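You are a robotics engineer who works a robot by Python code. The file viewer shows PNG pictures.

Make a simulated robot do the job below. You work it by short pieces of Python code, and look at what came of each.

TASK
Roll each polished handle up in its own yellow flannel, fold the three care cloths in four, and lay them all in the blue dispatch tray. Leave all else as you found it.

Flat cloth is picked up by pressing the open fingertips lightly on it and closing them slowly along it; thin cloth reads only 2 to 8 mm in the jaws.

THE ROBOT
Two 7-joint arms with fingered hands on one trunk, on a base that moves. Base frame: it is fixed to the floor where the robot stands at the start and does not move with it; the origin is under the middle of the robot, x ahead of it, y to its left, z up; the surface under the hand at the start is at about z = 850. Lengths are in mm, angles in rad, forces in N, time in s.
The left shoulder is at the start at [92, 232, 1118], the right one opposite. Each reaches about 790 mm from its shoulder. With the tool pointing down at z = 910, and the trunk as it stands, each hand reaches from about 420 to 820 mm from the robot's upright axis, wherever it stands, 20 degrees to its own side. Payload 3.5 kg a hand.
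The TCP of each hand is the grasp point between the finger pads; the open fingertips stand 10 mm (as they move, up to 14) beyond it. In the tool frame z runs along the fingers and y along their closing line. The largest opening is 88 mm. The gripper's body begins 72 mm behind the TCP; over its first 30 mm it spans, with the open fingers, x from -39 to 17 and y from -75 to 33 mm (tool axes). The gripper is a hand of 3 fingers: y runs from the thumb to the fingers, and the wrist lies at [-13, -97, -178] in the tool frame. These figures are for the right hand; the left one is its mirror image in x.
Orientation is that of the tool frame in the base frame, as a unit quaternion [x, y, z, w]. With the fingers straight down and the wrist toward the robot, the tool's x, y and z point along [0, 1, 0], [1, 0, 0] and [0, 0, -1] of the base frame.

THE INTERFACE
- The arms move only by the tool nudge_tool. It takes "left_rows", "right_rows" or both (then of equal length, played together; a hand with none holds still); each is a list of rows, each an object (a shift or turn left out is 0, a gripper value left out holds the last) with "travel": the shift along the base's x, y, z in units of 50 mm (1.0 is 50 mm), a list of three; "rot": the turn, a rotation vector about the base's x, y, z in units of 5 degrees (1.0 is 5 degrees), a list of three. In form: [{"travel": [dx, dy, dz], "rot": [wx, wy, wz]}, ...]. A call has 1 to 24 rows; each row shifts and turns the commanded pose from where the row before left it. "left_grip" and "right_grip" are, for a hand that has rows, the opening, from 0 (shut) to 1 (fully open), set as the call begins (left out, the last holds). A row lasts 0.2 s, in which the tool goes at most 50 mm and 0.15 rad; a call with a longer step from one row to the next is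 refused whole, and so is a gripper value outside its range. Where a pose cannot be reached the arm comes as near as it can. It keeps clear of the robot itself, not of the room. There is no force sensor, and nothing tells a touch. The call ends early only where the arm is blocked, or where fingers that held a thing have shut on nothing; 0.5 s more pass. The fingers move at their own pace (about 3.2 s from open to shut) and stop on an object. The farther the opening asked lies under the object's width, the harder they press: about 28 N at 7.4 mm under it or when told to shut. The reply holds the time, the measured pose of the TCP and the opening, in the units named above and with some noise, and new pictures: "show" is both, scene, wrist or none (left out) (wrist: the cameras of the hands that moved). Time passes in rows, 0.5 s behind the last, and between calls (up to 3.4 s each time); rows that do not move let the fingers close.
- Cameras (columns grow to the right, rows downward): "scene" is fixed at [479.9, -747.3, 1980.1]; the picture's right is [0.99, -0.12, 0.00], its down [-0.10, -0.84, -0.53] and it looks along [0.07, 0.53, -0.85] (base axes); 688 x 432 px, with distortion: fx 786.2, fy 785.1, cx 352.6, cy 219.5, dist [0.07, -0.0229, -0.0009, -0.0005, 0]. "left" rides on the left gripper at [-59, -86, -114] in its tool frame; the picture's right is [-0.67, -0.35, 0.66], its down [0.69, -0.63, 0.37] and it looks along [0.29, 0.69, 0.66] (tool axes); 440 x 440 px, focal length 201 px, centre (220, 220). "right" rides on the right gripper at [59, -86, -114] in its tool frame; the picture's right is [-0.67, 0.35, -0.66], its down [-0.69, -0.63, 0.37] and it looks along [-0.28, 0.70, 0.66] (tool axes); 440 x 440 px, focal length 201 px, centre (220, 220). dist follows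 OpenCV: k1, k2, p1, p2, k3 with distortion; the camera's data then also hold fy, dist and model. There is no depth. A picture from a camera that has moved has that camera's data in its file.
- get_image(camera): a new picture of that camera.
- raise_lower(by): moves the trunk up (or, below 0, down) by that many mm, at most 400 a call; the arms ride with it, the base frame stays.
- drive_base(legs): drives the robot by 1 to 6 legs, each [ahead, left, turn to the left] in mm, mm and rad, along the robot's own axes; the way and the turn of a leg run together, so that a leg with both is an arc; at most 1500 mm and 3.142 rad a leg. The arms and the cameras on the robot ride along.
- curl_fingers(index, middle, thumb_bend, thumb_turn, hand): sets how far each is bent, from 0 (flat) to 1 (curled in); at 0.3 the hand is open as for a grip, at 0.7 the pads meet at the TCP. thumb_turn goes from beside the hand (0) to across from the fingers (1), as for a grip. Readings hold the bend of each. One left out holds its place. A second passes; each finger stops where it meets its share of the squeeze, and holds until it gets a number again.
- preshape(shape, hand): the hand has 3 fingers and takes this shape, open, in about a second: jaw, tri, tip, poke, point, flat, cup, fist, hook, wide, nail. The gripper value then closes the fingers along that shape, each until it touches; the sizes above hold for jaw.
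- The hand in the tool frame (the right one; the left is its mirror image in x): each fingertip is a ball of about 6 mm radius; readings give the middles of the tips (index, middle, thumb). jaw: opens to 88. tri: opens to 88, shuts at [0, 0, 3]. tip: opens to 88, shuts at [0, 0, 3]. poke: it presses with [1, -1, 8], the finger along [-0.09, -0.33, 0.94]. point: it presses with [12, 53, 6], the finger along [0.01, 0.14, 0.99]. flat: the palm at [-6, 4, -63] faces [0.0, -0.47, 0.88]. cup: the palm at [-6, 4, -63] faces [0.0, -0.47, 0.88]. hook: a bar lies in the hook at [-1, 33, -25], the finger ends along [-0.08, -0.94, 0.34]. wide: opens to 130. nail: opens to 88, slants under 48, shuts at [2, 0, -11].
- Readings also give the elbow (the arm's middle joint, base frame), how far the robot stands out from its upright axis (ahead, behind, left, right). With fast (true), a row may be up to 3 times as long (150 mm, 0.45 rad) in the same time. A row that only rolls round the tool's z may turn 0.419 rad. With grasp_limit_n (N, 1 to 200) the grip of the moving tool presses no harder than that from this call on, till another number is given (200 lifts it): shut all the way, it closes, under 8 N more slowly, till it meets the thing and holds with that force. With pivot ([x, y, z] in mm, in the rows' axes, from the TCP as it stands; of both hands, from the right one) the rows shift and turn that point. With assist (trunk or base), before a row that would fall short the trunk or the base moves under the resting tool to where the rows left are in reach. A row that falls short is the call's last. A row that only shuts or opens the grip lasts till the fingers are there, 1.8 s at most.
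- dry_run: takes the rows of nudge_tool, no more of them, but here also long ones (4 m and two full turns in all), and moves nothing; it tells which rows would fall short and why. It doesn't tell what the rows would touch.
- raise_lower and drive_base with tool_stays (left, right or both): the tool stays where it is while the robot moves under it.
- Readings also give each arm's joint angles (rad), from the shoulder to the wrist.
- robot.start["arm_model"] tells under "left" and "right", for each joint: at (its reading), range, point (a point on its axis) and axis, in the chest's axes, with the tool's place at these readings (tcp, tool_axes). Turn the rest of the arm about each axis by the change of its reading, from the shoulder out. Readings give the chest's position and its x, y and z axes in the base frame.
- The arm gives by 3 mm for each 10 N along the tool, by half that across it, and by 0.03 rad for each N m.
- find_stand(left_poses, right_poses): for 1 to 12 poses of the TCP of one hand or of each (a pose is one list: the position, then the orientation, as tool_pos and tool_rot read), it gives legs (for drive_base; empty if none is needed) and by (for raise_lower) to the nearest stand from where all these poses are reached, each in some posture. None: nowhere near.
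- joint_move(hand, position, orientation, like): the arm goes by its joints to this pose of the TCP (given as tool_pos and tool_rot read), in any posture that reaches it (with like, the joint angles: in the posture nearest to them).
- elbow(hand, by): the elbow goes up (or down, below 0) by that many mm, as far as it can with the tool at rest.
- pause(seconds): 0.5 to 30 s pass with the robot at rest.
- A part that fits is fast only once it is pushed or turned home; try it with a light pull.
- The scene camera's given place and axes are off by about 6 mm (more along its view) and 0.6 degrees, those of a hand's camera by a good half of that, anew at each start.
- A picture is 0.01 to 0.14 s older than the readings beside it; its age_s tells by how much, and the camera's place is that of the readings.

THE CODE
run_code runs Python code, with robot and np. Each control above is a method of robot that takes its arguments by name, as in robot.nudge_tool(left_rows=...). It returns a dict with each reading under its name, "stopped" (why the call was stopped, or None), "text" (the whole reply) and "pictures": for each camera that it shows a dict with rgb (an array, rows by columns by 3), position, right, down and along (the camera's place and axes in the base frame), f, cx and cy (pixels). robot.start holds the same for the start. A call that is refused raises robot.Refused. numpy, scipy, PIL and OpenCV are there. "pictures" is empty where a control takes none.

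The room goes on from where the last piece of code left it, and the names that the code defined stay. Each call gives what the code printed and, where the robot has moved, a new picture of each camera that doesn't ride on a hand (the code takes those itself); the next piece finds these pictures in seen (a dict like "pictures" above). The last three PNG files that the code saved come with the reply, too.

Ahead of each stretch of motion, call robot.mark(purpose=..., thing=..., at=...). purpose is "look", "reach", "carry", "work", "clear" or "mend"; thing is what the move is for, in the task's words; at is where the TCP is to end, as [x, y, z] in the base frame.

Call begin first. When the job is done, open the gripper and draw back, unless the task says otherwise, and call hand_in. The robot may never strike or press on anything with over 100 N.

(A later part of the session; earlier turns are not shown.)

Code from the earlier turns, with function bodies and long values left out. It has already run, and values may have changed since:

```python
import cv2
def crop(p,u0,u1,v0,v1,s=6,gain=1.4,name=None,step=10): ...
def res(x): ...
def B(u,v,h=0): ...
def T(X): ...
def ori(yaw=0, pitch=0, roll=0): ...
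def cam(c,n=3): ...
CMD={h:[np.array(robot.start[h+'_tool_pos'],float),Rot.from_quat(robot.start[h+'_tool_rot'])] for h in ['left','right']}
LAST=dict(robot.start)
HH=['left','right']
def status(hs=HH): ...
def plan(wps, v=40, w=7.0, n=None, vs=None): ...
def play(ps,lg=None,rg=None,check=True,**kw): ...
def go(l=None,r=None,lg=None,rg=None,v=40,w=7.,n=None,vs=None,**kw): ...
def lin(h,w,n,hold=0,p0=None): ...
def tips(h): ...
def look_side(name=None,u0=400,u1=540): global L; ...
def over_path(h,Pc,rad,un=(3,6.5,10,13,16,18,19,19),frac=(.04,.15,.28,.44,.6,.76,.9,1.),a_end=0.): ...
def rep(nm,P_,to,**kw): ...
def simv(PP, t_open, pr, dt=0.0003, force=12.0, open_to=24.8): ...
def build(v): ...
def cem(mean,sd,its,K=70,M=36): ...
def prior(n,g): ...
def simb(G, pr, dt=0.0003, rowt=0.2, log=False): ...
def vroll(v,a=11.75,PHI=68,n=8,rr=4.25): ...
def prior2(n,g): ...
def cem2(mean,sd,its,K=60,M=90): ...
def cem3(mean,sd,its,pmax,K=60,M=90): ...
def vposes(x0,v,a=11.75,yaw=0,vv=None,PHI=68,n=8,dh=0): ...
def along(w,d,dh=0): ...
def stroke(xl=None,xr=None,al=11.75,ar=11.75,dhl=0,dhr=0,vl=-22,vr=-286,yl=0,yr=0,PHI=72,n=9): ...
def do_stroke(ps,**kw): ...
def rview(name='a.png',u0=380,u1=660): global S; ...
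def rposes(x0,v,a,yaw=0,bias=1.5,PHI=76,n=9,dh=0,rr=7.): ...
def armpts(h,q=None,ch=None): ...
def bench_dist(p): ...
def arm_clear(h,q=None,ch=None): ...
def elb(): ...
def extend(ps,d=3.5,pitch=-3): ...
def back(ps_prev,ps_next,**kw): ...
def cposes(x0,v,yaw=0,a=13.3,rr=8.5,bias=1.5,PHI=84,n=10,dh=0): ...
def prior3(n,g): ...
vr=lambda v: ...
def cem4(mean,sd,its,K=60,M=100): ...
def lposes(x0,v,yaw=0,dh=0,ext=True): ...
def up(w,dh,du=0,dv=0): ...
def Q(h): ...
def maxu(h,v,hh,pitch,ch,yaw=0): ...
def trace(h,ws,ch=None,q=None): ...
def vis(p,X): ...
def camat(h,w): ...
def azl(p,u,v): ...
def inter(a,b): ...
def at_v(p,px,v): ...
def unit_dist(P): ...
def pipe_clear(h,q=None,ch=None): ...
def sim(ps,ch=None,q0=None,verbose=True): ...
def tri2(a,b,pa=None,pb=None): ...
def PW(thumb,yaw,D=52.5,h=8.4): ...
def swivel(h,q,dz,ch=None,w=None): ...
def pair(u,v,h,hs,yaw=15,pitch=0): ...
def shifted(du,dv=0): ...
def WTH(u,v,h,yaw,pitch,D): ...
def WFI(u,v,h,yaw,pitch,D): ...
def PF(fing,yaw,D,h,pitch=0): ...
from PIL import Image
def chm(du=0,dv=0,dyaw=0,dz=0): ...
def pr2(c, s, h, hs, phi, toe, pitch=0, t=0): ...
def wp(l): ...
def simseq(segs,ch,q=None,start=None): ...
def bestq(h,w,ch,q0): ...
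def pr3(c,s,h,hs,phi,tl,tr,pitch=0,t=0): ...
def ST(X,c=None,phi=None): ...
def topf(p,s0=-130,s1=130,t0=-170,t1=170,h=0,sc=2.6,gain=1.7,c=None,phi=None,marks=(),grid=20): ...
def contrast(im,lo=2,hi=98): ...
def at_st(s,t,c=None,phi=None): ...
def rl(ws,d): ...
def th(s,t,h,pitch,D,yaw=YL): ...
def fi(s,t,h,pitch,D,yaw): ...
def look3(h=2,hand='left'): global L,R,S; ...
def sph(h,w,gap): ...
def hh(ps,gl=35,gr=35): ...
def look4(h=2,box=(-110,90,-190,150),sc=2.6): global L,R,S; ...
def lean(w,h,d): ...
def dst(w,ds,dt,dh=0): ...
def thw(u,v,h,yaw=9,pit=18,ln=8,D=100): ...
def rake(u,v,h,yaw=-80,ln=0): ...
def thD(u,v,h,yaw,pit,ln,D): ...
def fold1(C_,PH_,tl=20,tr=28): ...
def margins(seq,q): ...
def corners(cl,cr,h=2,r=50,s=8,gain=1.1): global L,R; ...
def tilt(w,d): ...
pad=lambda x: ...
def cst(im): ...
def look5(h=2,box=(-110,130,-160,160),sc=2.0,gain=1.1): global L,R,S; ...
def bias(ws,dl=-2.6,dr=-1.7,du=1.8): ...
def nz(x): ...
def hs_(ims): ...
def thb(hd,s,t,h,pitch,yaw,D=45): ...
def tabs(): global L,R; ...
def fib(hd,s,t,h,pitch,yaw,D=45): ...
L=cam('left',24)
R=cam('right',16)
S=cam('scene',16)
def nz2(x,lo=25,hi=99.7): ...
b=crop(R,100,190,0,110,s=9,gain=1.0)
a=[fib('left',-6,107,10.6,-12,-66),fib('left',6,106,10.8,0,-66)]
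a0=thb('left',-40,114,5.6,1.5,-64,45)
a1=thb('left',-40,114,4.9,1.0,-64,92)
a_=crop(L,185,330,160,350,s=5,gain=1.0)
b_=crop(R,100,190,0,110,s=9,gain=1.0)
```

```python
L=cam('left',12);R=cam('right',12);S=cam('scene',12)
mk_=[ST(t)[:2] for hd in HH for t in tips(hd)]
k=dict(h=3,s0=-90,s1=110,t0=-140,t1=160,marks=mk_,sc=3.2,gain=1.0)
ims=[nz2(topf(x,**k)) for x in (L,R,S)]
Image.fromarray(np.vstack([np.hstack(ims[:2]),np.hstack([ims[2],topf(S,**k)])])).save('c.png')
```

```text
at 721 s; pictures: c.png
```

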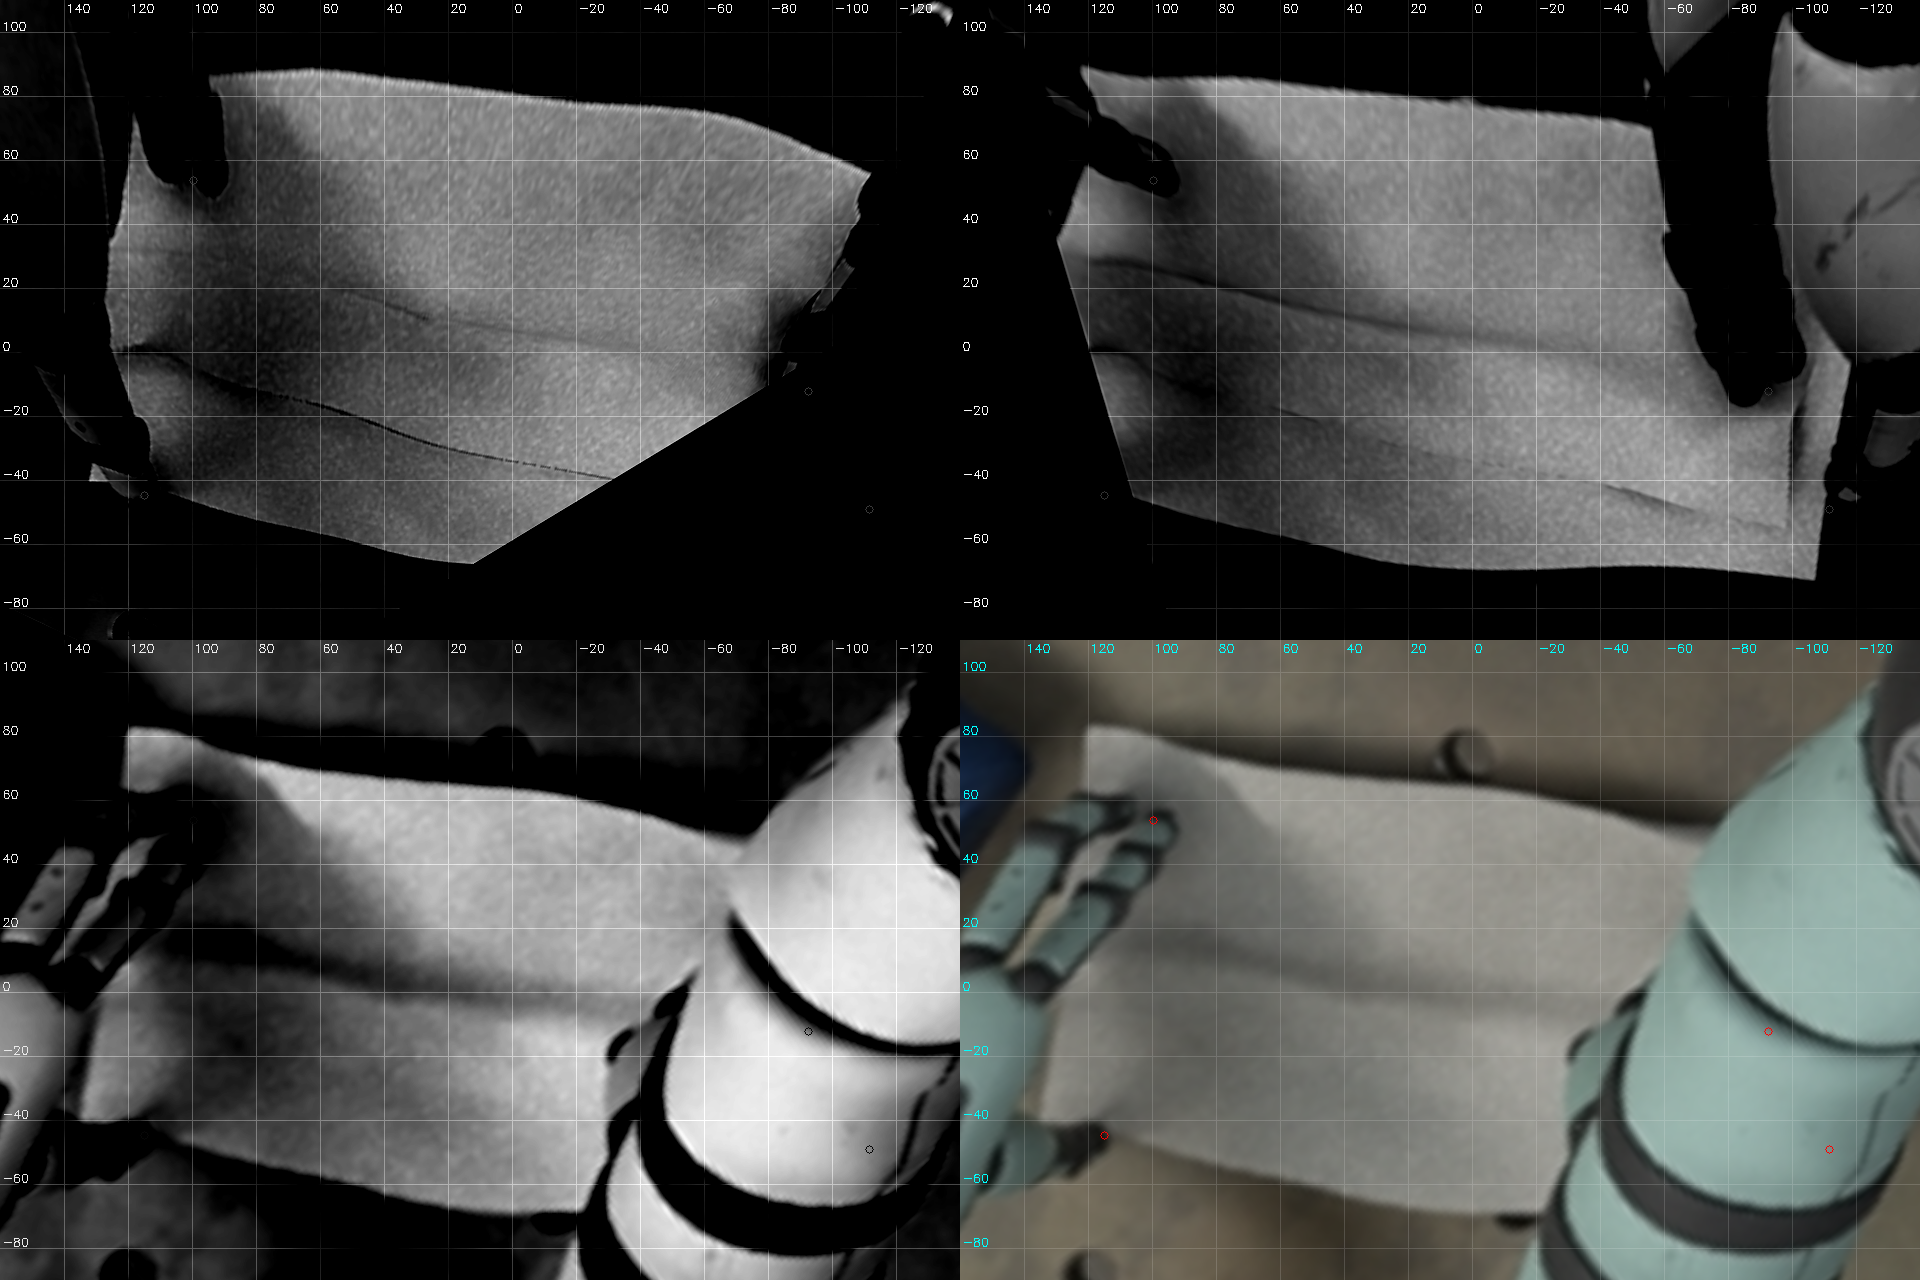

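```python
status()
```

```text
left uvh [ 586.5 -199.5    8.8] err [-2.4  1.6  3.2] rot err [-0.1 -0.5 -0.3] gap 80.9 bend [0.31, 0.31, 0.35, 0.97] 
     tips [[602.8, -246.0, 8.0], [617.0, -239.9, 6.8], [564.7, -154.3, 6.7]] q [0.93, 0.246, -0.482, 1.251, 1.321, -1.454, -0.068]
right uvh [ 398.9 -293.4   20.9] err [-2.3  0.5  2. ] rot err [-0.  -0.  -0.3] gap 31.4 bend [0.55, 0.55, 0.55, 1.0] 
     tips [[418.4, -296.5, 9.9], [413.1, -308.6, 9.9], [378.7, -284.0, 26.6]] q [1.559, 0.822, -1.677, 2.14, 1.573, -1.607, 2.635]
at 721 s; pictures: none, as the robot has not moved
```

```python
look5()
Image.fromarray(cv2.resize(S['rgb'],None,fx=2,fy=2,interpolation=cv2.INTER_CUBIC)).save('a.png')
```

```text
at 721 s; pictures: c.png, b.png, a.png
```

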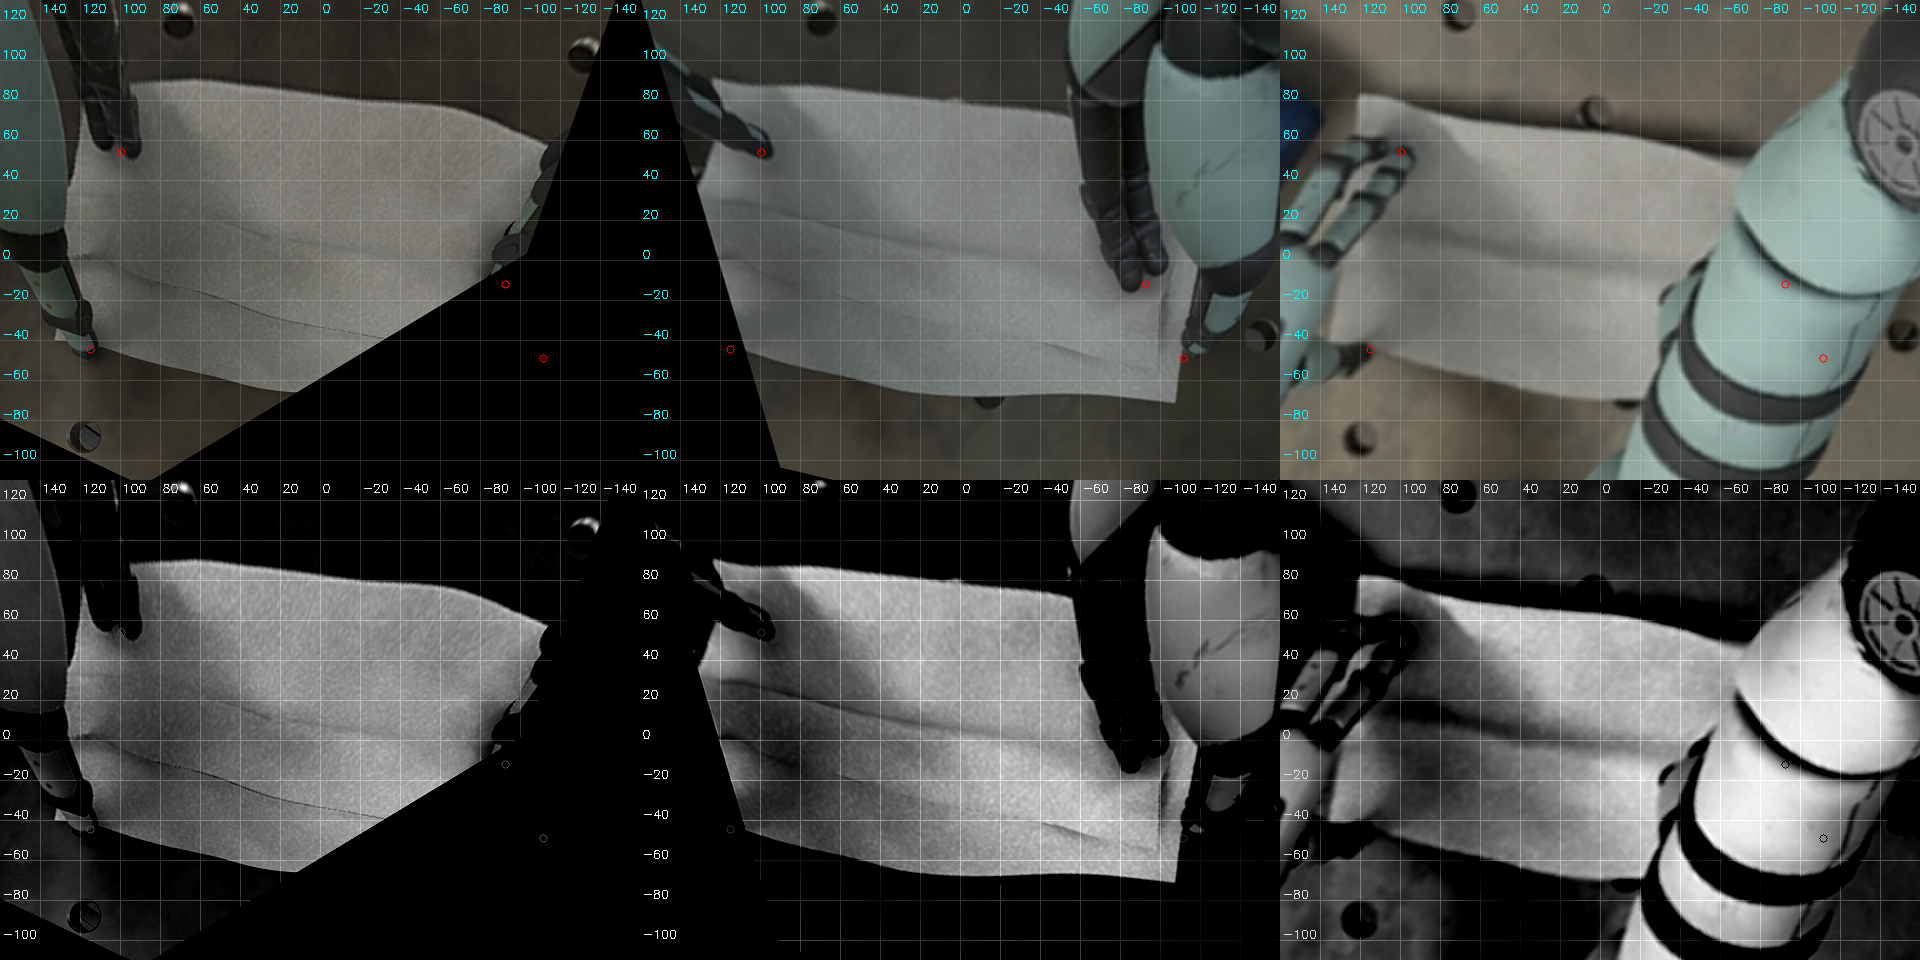

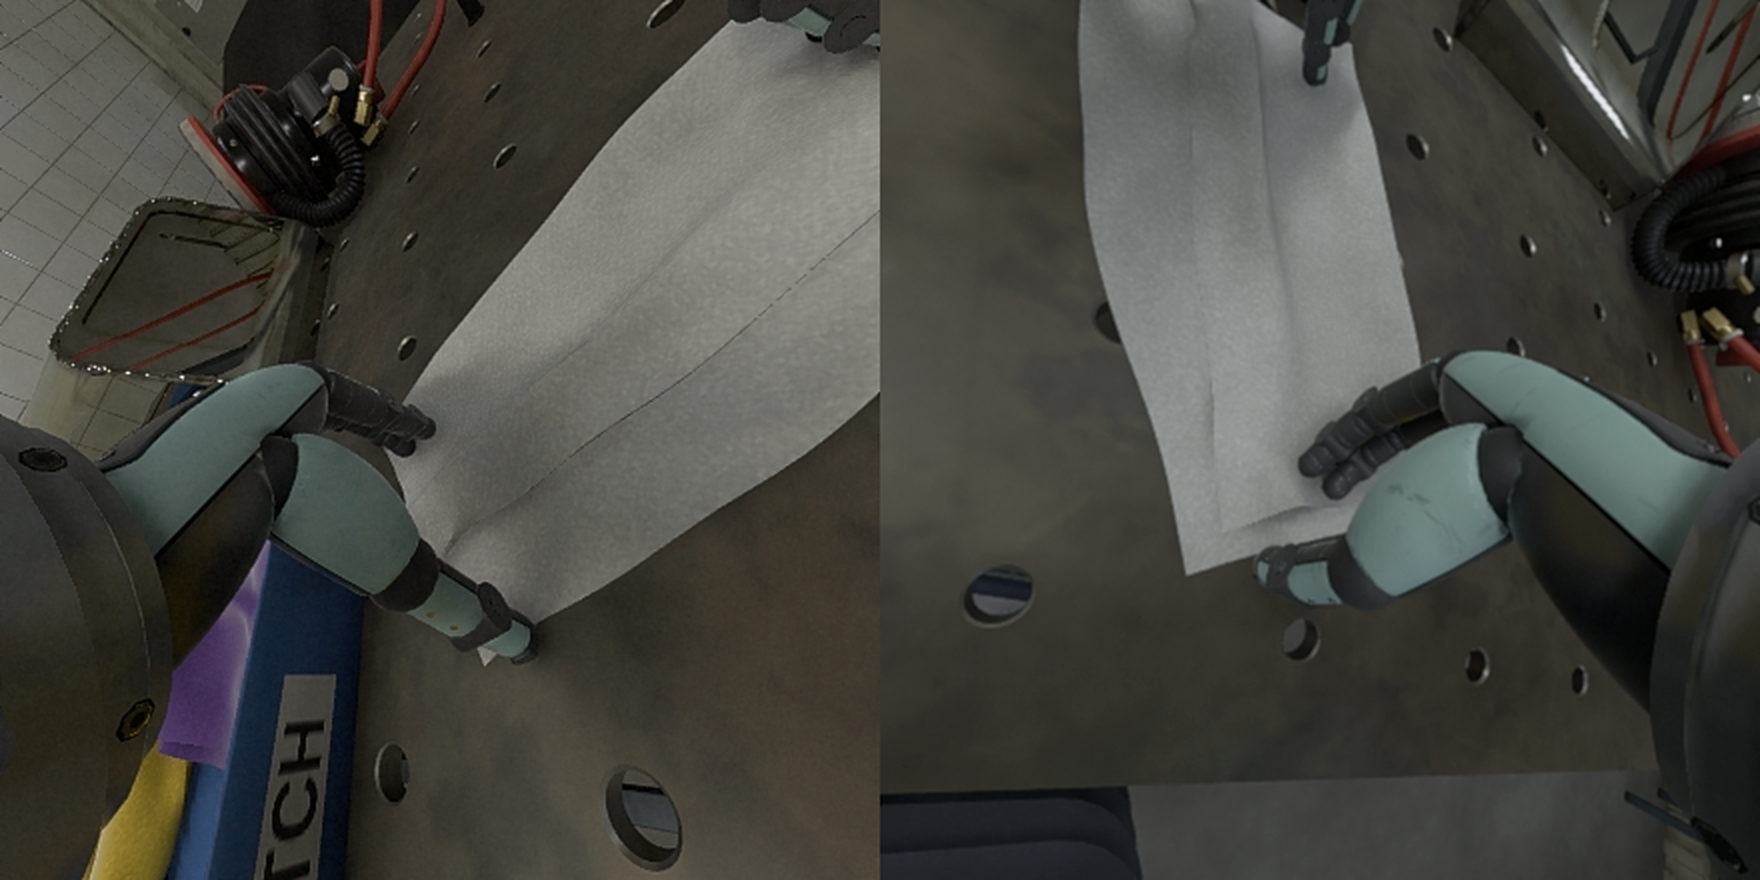

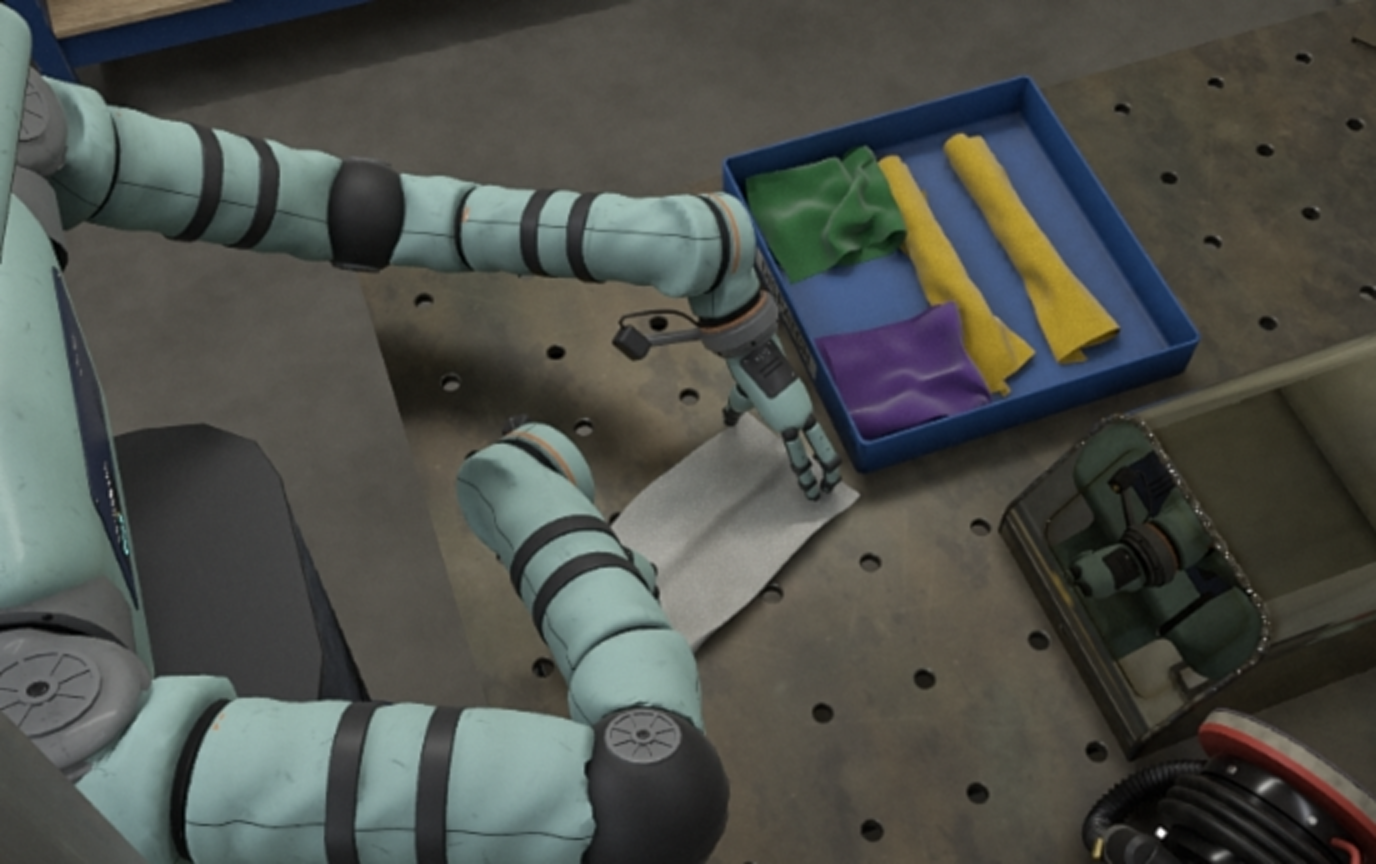

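```python
L=cam('left',16);R=cam('right',16);S=cam('scene',16)
k=dict(s0=-60,s1=100,t0=40,t1=150,h=3,sc=5.5,gain=1.0,grid=10)
Image.fromarray(hs_([nz(topf(x,**k)) for x in (L,R,S)])).save('c.png')
im=L['rgb'][170:350,160:340];im=cv2.resize(im,None,fx=5,fy=5,interpolation=cv2.INTER_CUBIC)
im2=R['rgb'][0:120,70:250];im2=cv2.resize(im2,None,fx=5,fy=5,interpolation=cv2.INTER_CUBIC)
def st2(x,lo=40,hi=170): return np.clip((x.astype(float)-lo)/(hi-lo)*255,0,255).astype(np.uint8)
Image.fromarray(hs_([st2(im),st2(im2)])).save('b.png')
```

```text
at 721 s; pictures: c.png, b.png
```

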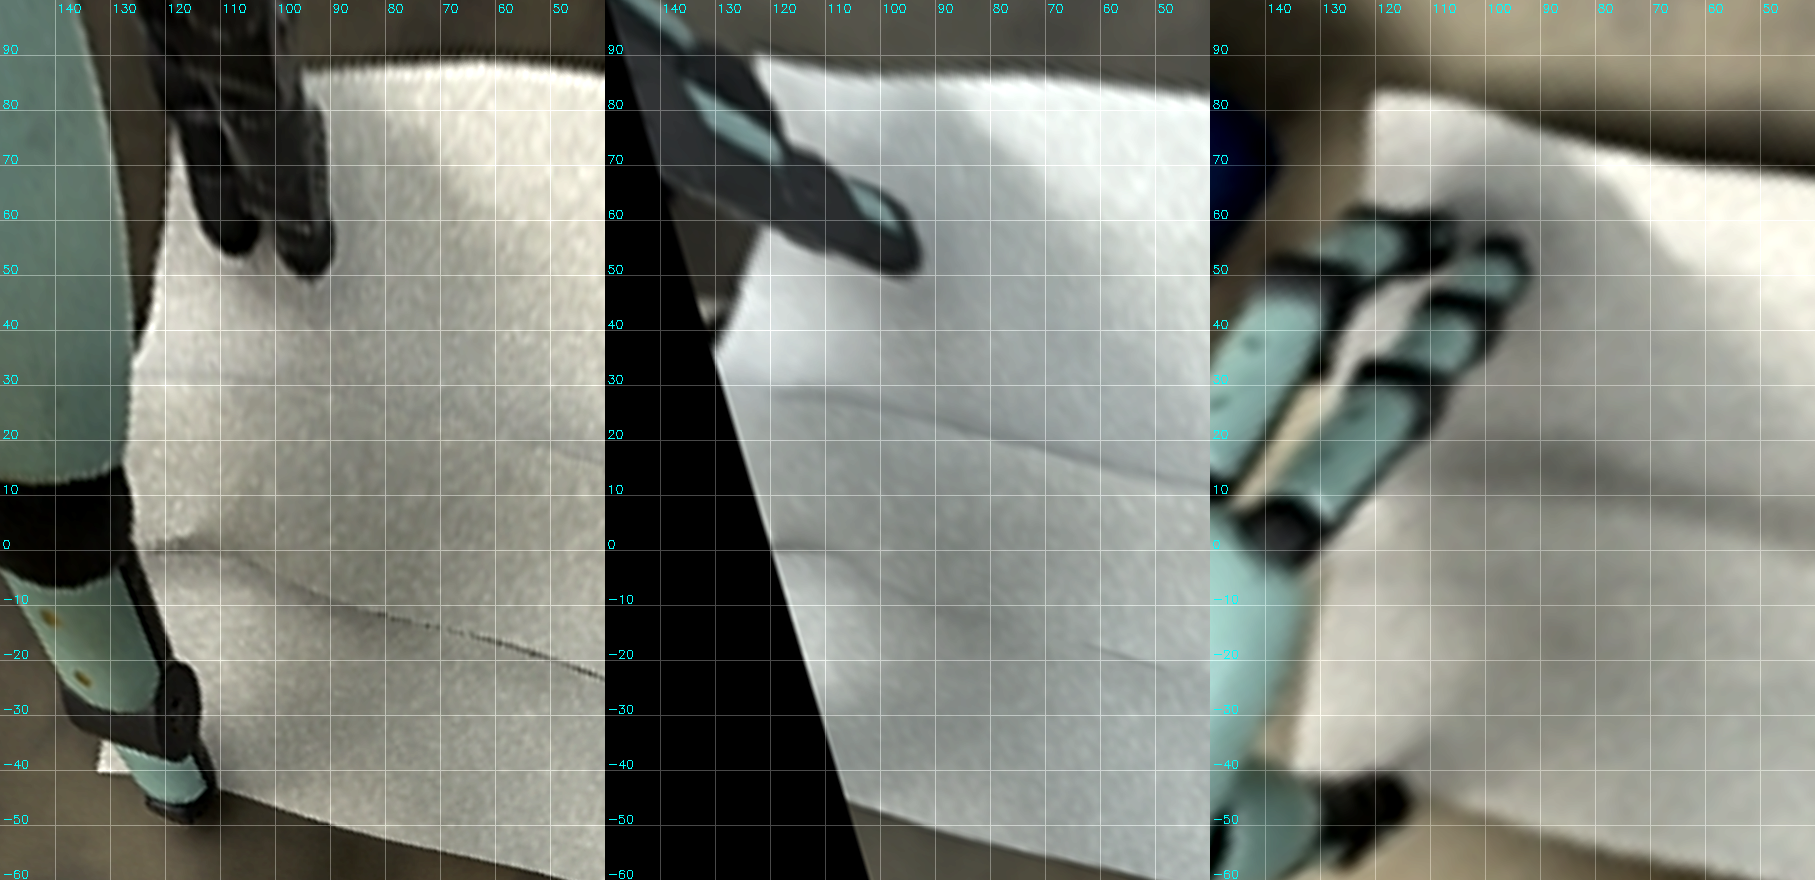

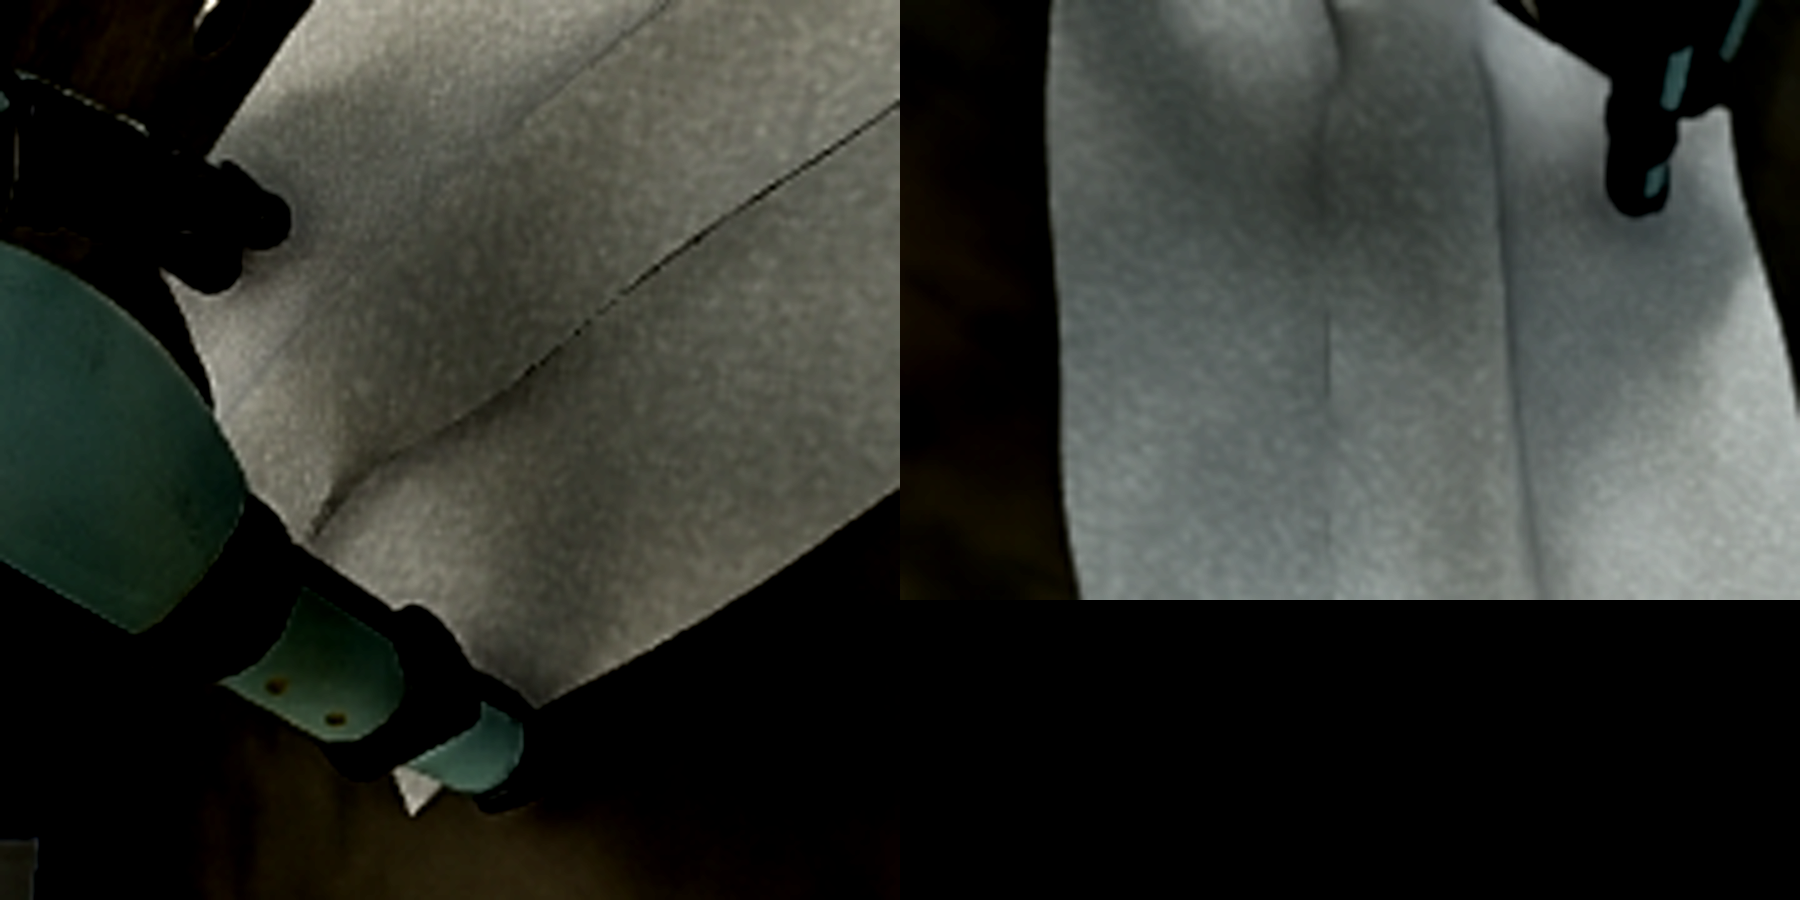

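```python
def thl(hd,s,t,h,yaw,ln=0,D=45,pitch=0):
    r=lean((0,ori(yaw,pitch)),hd,ln)[1]
    w=(B(*at_st(s,t),h)-r.apply([0,-D/2,2.5]),r)
    return up(w,-2.6,2.0,-1.2) if hd=='left' else up(w,-1.7,1.8,-0.6)
for ln in (0,4,-4):
    a=thl('left',-60,-101,30,3,ln);b=thl('right',40,-102,30,54,ln)
    print(ln,hh({'left':[a],'right':[b]},32,32),T(a[0]).round(),T(b[0]).round(),[ [T(w[0]+w[1].apply([m*x,y,z])).round(1)[2] for x,y,z in ((5,22,3.5),(-9,22.5,4.3),(0,-22.5,3))] for w,m in ((a,-1),(b,1))])
print(LAST['right_fingertips'],LAST['left_fingertips'])
a=thl('left',-60,-101,35,3,3);b=thl('right',40,-102,35,54,3)
l0=tuple(CMD['left']);r0=tuple(CMD['right'])
lw=[up(l0,30),thl('left',-50,20,55,-25,1),a]
rw=[up(r0,22),thl('right',25,-110,50,25,2),b]
ps=plan({'left':lw,'right':rw},v=35,w=7)
sim(ps);print(hh(ps,60,32))
for k in range(len(ps['left'])): print(k,hh({h:[ps[h][k]] for h in HH},50,32),end=' ')
```

```text
0 (np.float64(5.8), 0, 0, 0) [ 405. -269.   30.] [ 454. -333.   31.] [[np.float64(26.4), np.float64(25.6), np.float64(26.9)], [np.float64(27.3), np.float64(26.5), np.float64(27.8)]]
4 (np.float64(21.4), 0, 0, 0) [ 405. -269.   30.] [ 454. -333.   31.] [[np.float64(26.8), np.float64(25.0), np.float64(26.9)], [np.float64(27.7), np.float64(25.9), np.float64(27.8)]]
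-4 (np.float64(-8.9), 0, 0, 0) [ 406. -269.   30.] [ 454. -333.   31.] [[np.float64(26.1), np.float64(26.2), np.float64(26.9)], [np.float64(27.0), np.float64(27.1), np.float64(27.8)]]
[[4.8, 21.7, 3.8], [-8.4, 21.7, 3.8], [0.6, -22.9, 2.2]] [[-5.5, 48.9, 1.9], [9.9, 49.6, 3.2], [0.0, -50.2, 0.9]]
left 15 err 0 margin 0.29 bench 92 pipe 548 dq 0.18 q [ 0.57 -0.11 -0.82  1.9   0.62 -2.4   1.86] elbow [206. -32.  58.]
right 15 err 0 margin 0.23 bench 213 pipe 144 dq 0.23 q [ 1.47  1.18 -1.7   2.06  1.3  -0.54  0.61] elbow [ 298. -649.  348.]
(np.float64(15.6), 13, 0, 0)
0 (np.float64(93.1), 0, 0, 0) 1 (np.float64(92.2), 0, 0, 0) 2 (np.float64(90.6), 0, 0, 0) 3 (np.float64(88.3), 0, 0, 0) 4 (np.float64(85.6), 0, 0, 0) 5 (np.float64(82.6), 0, 0, 0) 6 (np.float64(79.5), 0, 0, 0) 7 (np.float64(75.7), 0, 0, 0) 8 (np.float64(70.6), 0, 0, 0) 9 (np.float64(62.7), 0, 0, 0) 10 (np.float64(47.9), 0, 0, 0) 11 (np.float64(30.5), 0, 0, 0) 12 (np.float64(18.4), 0, 0, 0) 13 (np.float64(15.6), 0, 0, 0) 14 (np.float64(17.4), 0, 0, 0)
at 721 s; pictures: none, as the robot has not moved
```

```python
a=thl('left',-60,-101,32,3,2);b=thl('right',40,-102,32,54,2)
lw=[up(l0,30),thl('left',-50,20,55,-25,1),a]
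rw=[up(r0,22),thl('right',25,-110,50,25,1),b]
ps=plan({'left':lw,'right':rw},v=35,w=7)
print(hh(ps,50,32))
robot.mark(purpose='reach',thing='white care cloth (near end corners)',at=[float(x) for x in a[0]])
play(ps,32,32)
status()
look5(box=(-110,110,-170,150))
```

```text
(np.float64(11.9), 13, 0, 0)
left uvh [ 402.9 -266.8   34.5] err [-2.6  2.   2.6] rot err [-0.1 -0.1 -0.2] gap 31.3 bend [0.55, 0.56, 0.56, 1.0] 
     tips [[425.2, -270.9, 30.3], [424.7, -256.7, 30.4], [380.5, -268.1, 31.1]] q [0.763, 0.051, -0.962, 1.93, 0.967, -2.532, 2.224]
right uvh [ 452.4 -332.5   35.3] err [-1.7  0.3  2.5] rot err [ 0.2  0.3 -0.3] gap 31.4 bend [0.55, 0.55, 0.55, 1.0] 
     tips [[461.3, -312.1, 31.7], [471.9, -319.9, 31.2], [438.3, -350.5, 33.1]] q [1.574, 1.173, -1.834, 2.086, 1.169, -0.489, 0.75]
at 725 s; pictures: scene, c.png, b.png
```

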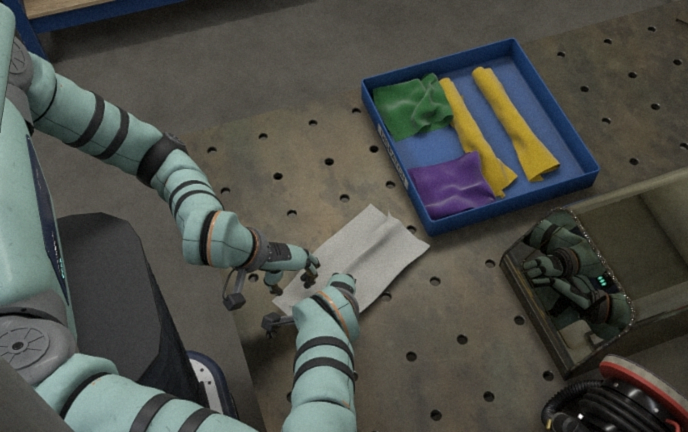

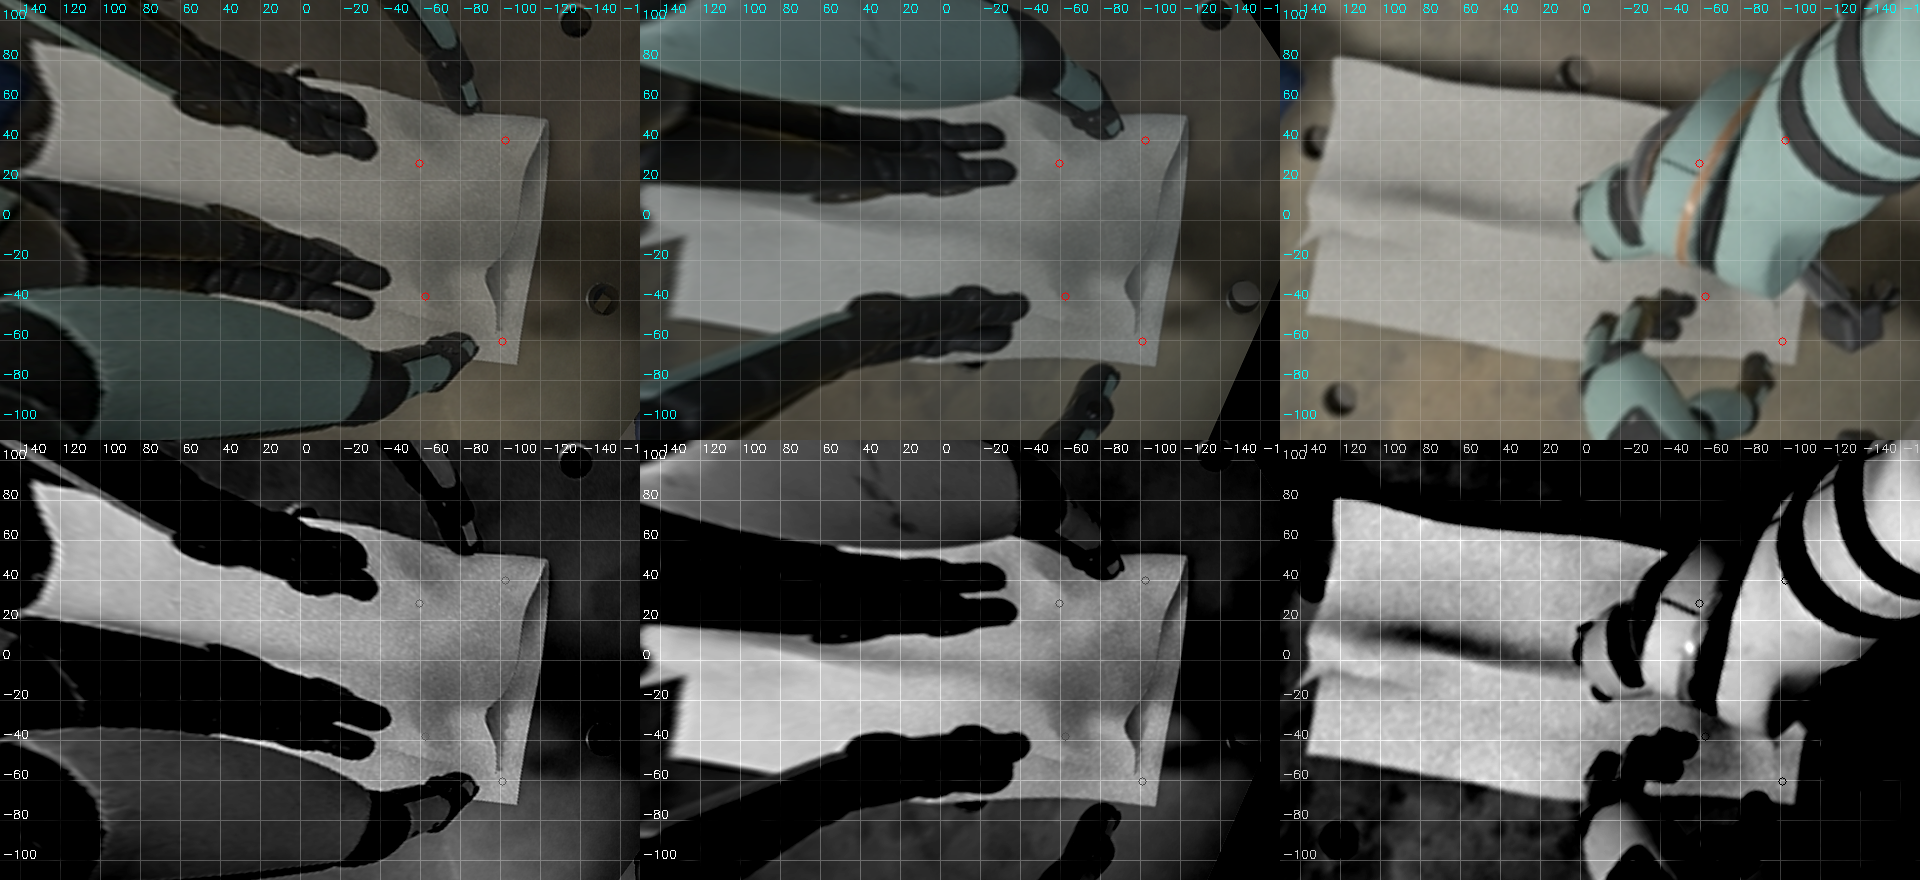

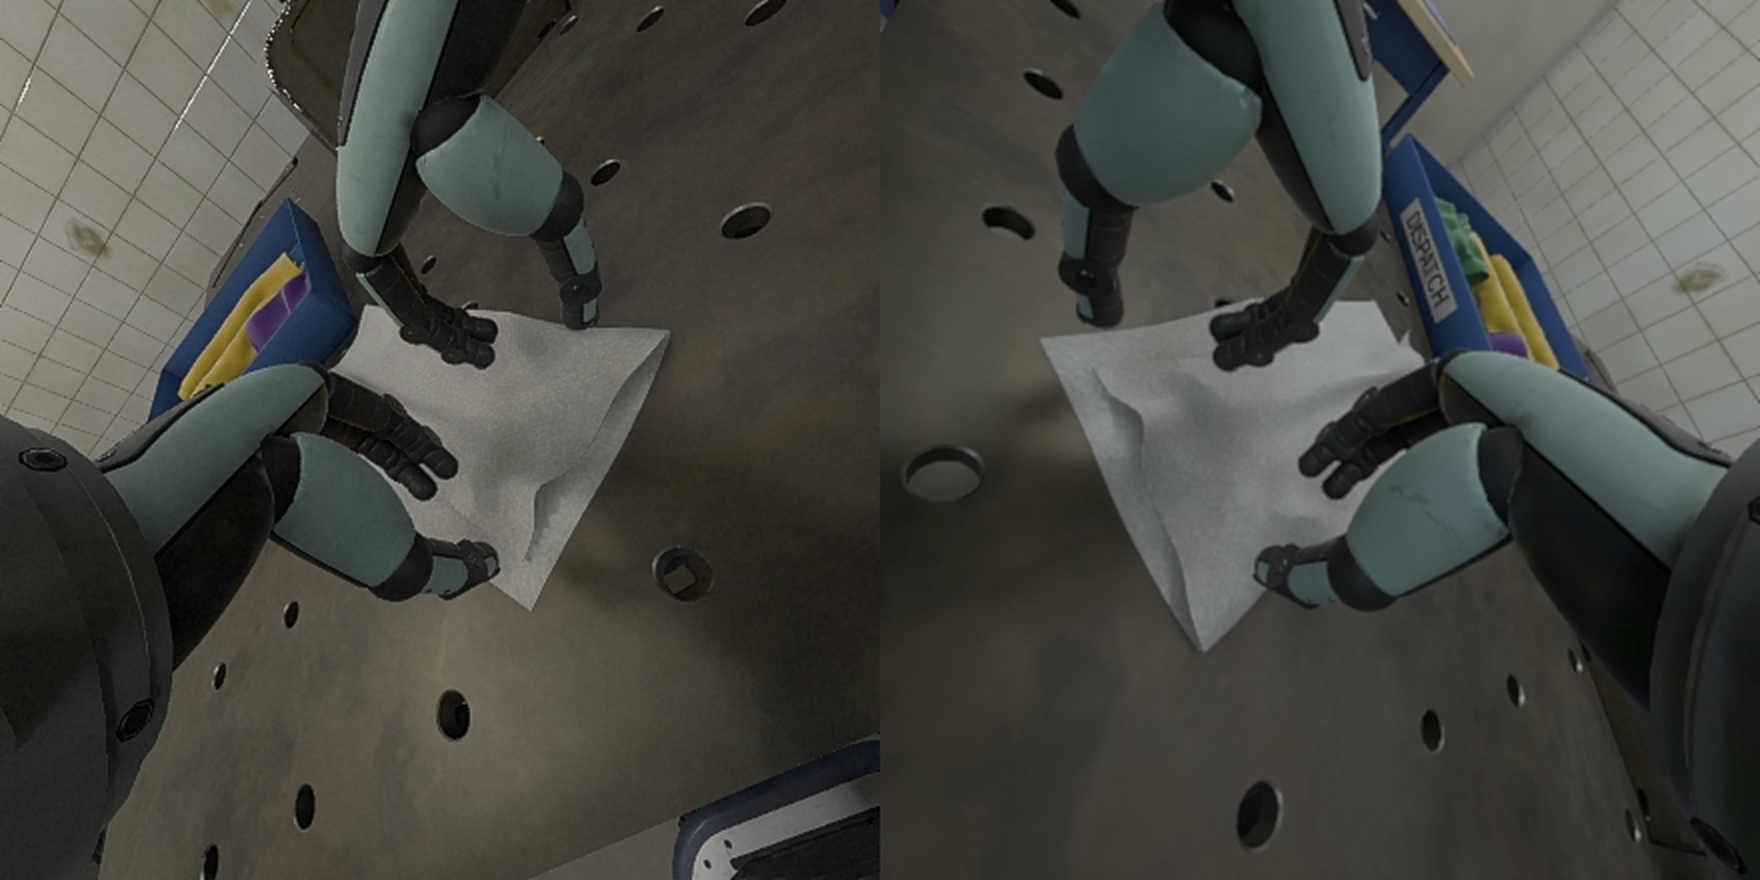

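```python
a=thl('left',-61,-101.5,3.6,3,1,pitch=3);b=thl('right',40,-109,5.0,52,1,pitch=2)
ps=plan({'left':[a],'right':[b]},v=9,w=5)
print(hh(ps,32,32));sim(ps)
robot.mark(purpose='reach',thing='white care cloth (near end corners)',at=[float(x) for x in a[0]])
play(ps)
status()
print([ST(t) for hd in HH for t in tips(hd)])
look5(box=(-110,90,-150,0),sc=4)
```

```text
(np.float64(12.2), 4, 0, 0)
left 5 err 0 margin 0.39 bench 94 pipe 543 dq 0.06 q [ 0.76  0.08 -1.06  1.86  0.81 -2.36  2.18] elbow [260.  11.  83.]
right 5 err 0 margin 0.44 bench 181 pipe 146 dq 0.05 q [ 1.37  1.17 -1.7   2.07  0.97 -0.53  0.85] elbow [ 294. -654.  326.]
left uvh [ 400.7 -266.4   10.7] err [-3.6  1.9  6. ] rot err [ 0.   0.3 -0.2] gap 31.4 bend [0.55, 0.56, 0.55, 1.0] 
     tips [[423.2, -270.4, 7.4], [422.7, -256.3, 7.8], [380.5, -267.0, 7.6]] q [0.773, 0.094, -1.061, 1.899, 0.866, -2.414, 2.222]
right uvh [ 445.8 -337.2   11. ] err [-3.2  0.2  4.4] rot err [ 0.   0.3 -0.1] gap 31.4 bend [0.55, 0.55, 0.55, 1.0] 
     tips [[455.4, -317.1, 8.0], [465.8, -325.2, 7.7], [432.2, -354.1, 8.2]] q [1.408, 1.18, -1.737, 2.096, 0.951, -0.525, 0.888]
[array([-39.8, -63.8,   7.6]), array([ -61.8, -100.4,    7.6]), array([ 29.1, -67.4,   7.9]), array([  39.1, -109.7,    8.2])]
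at 726 s; pictures: scene, c.png, b.png
```

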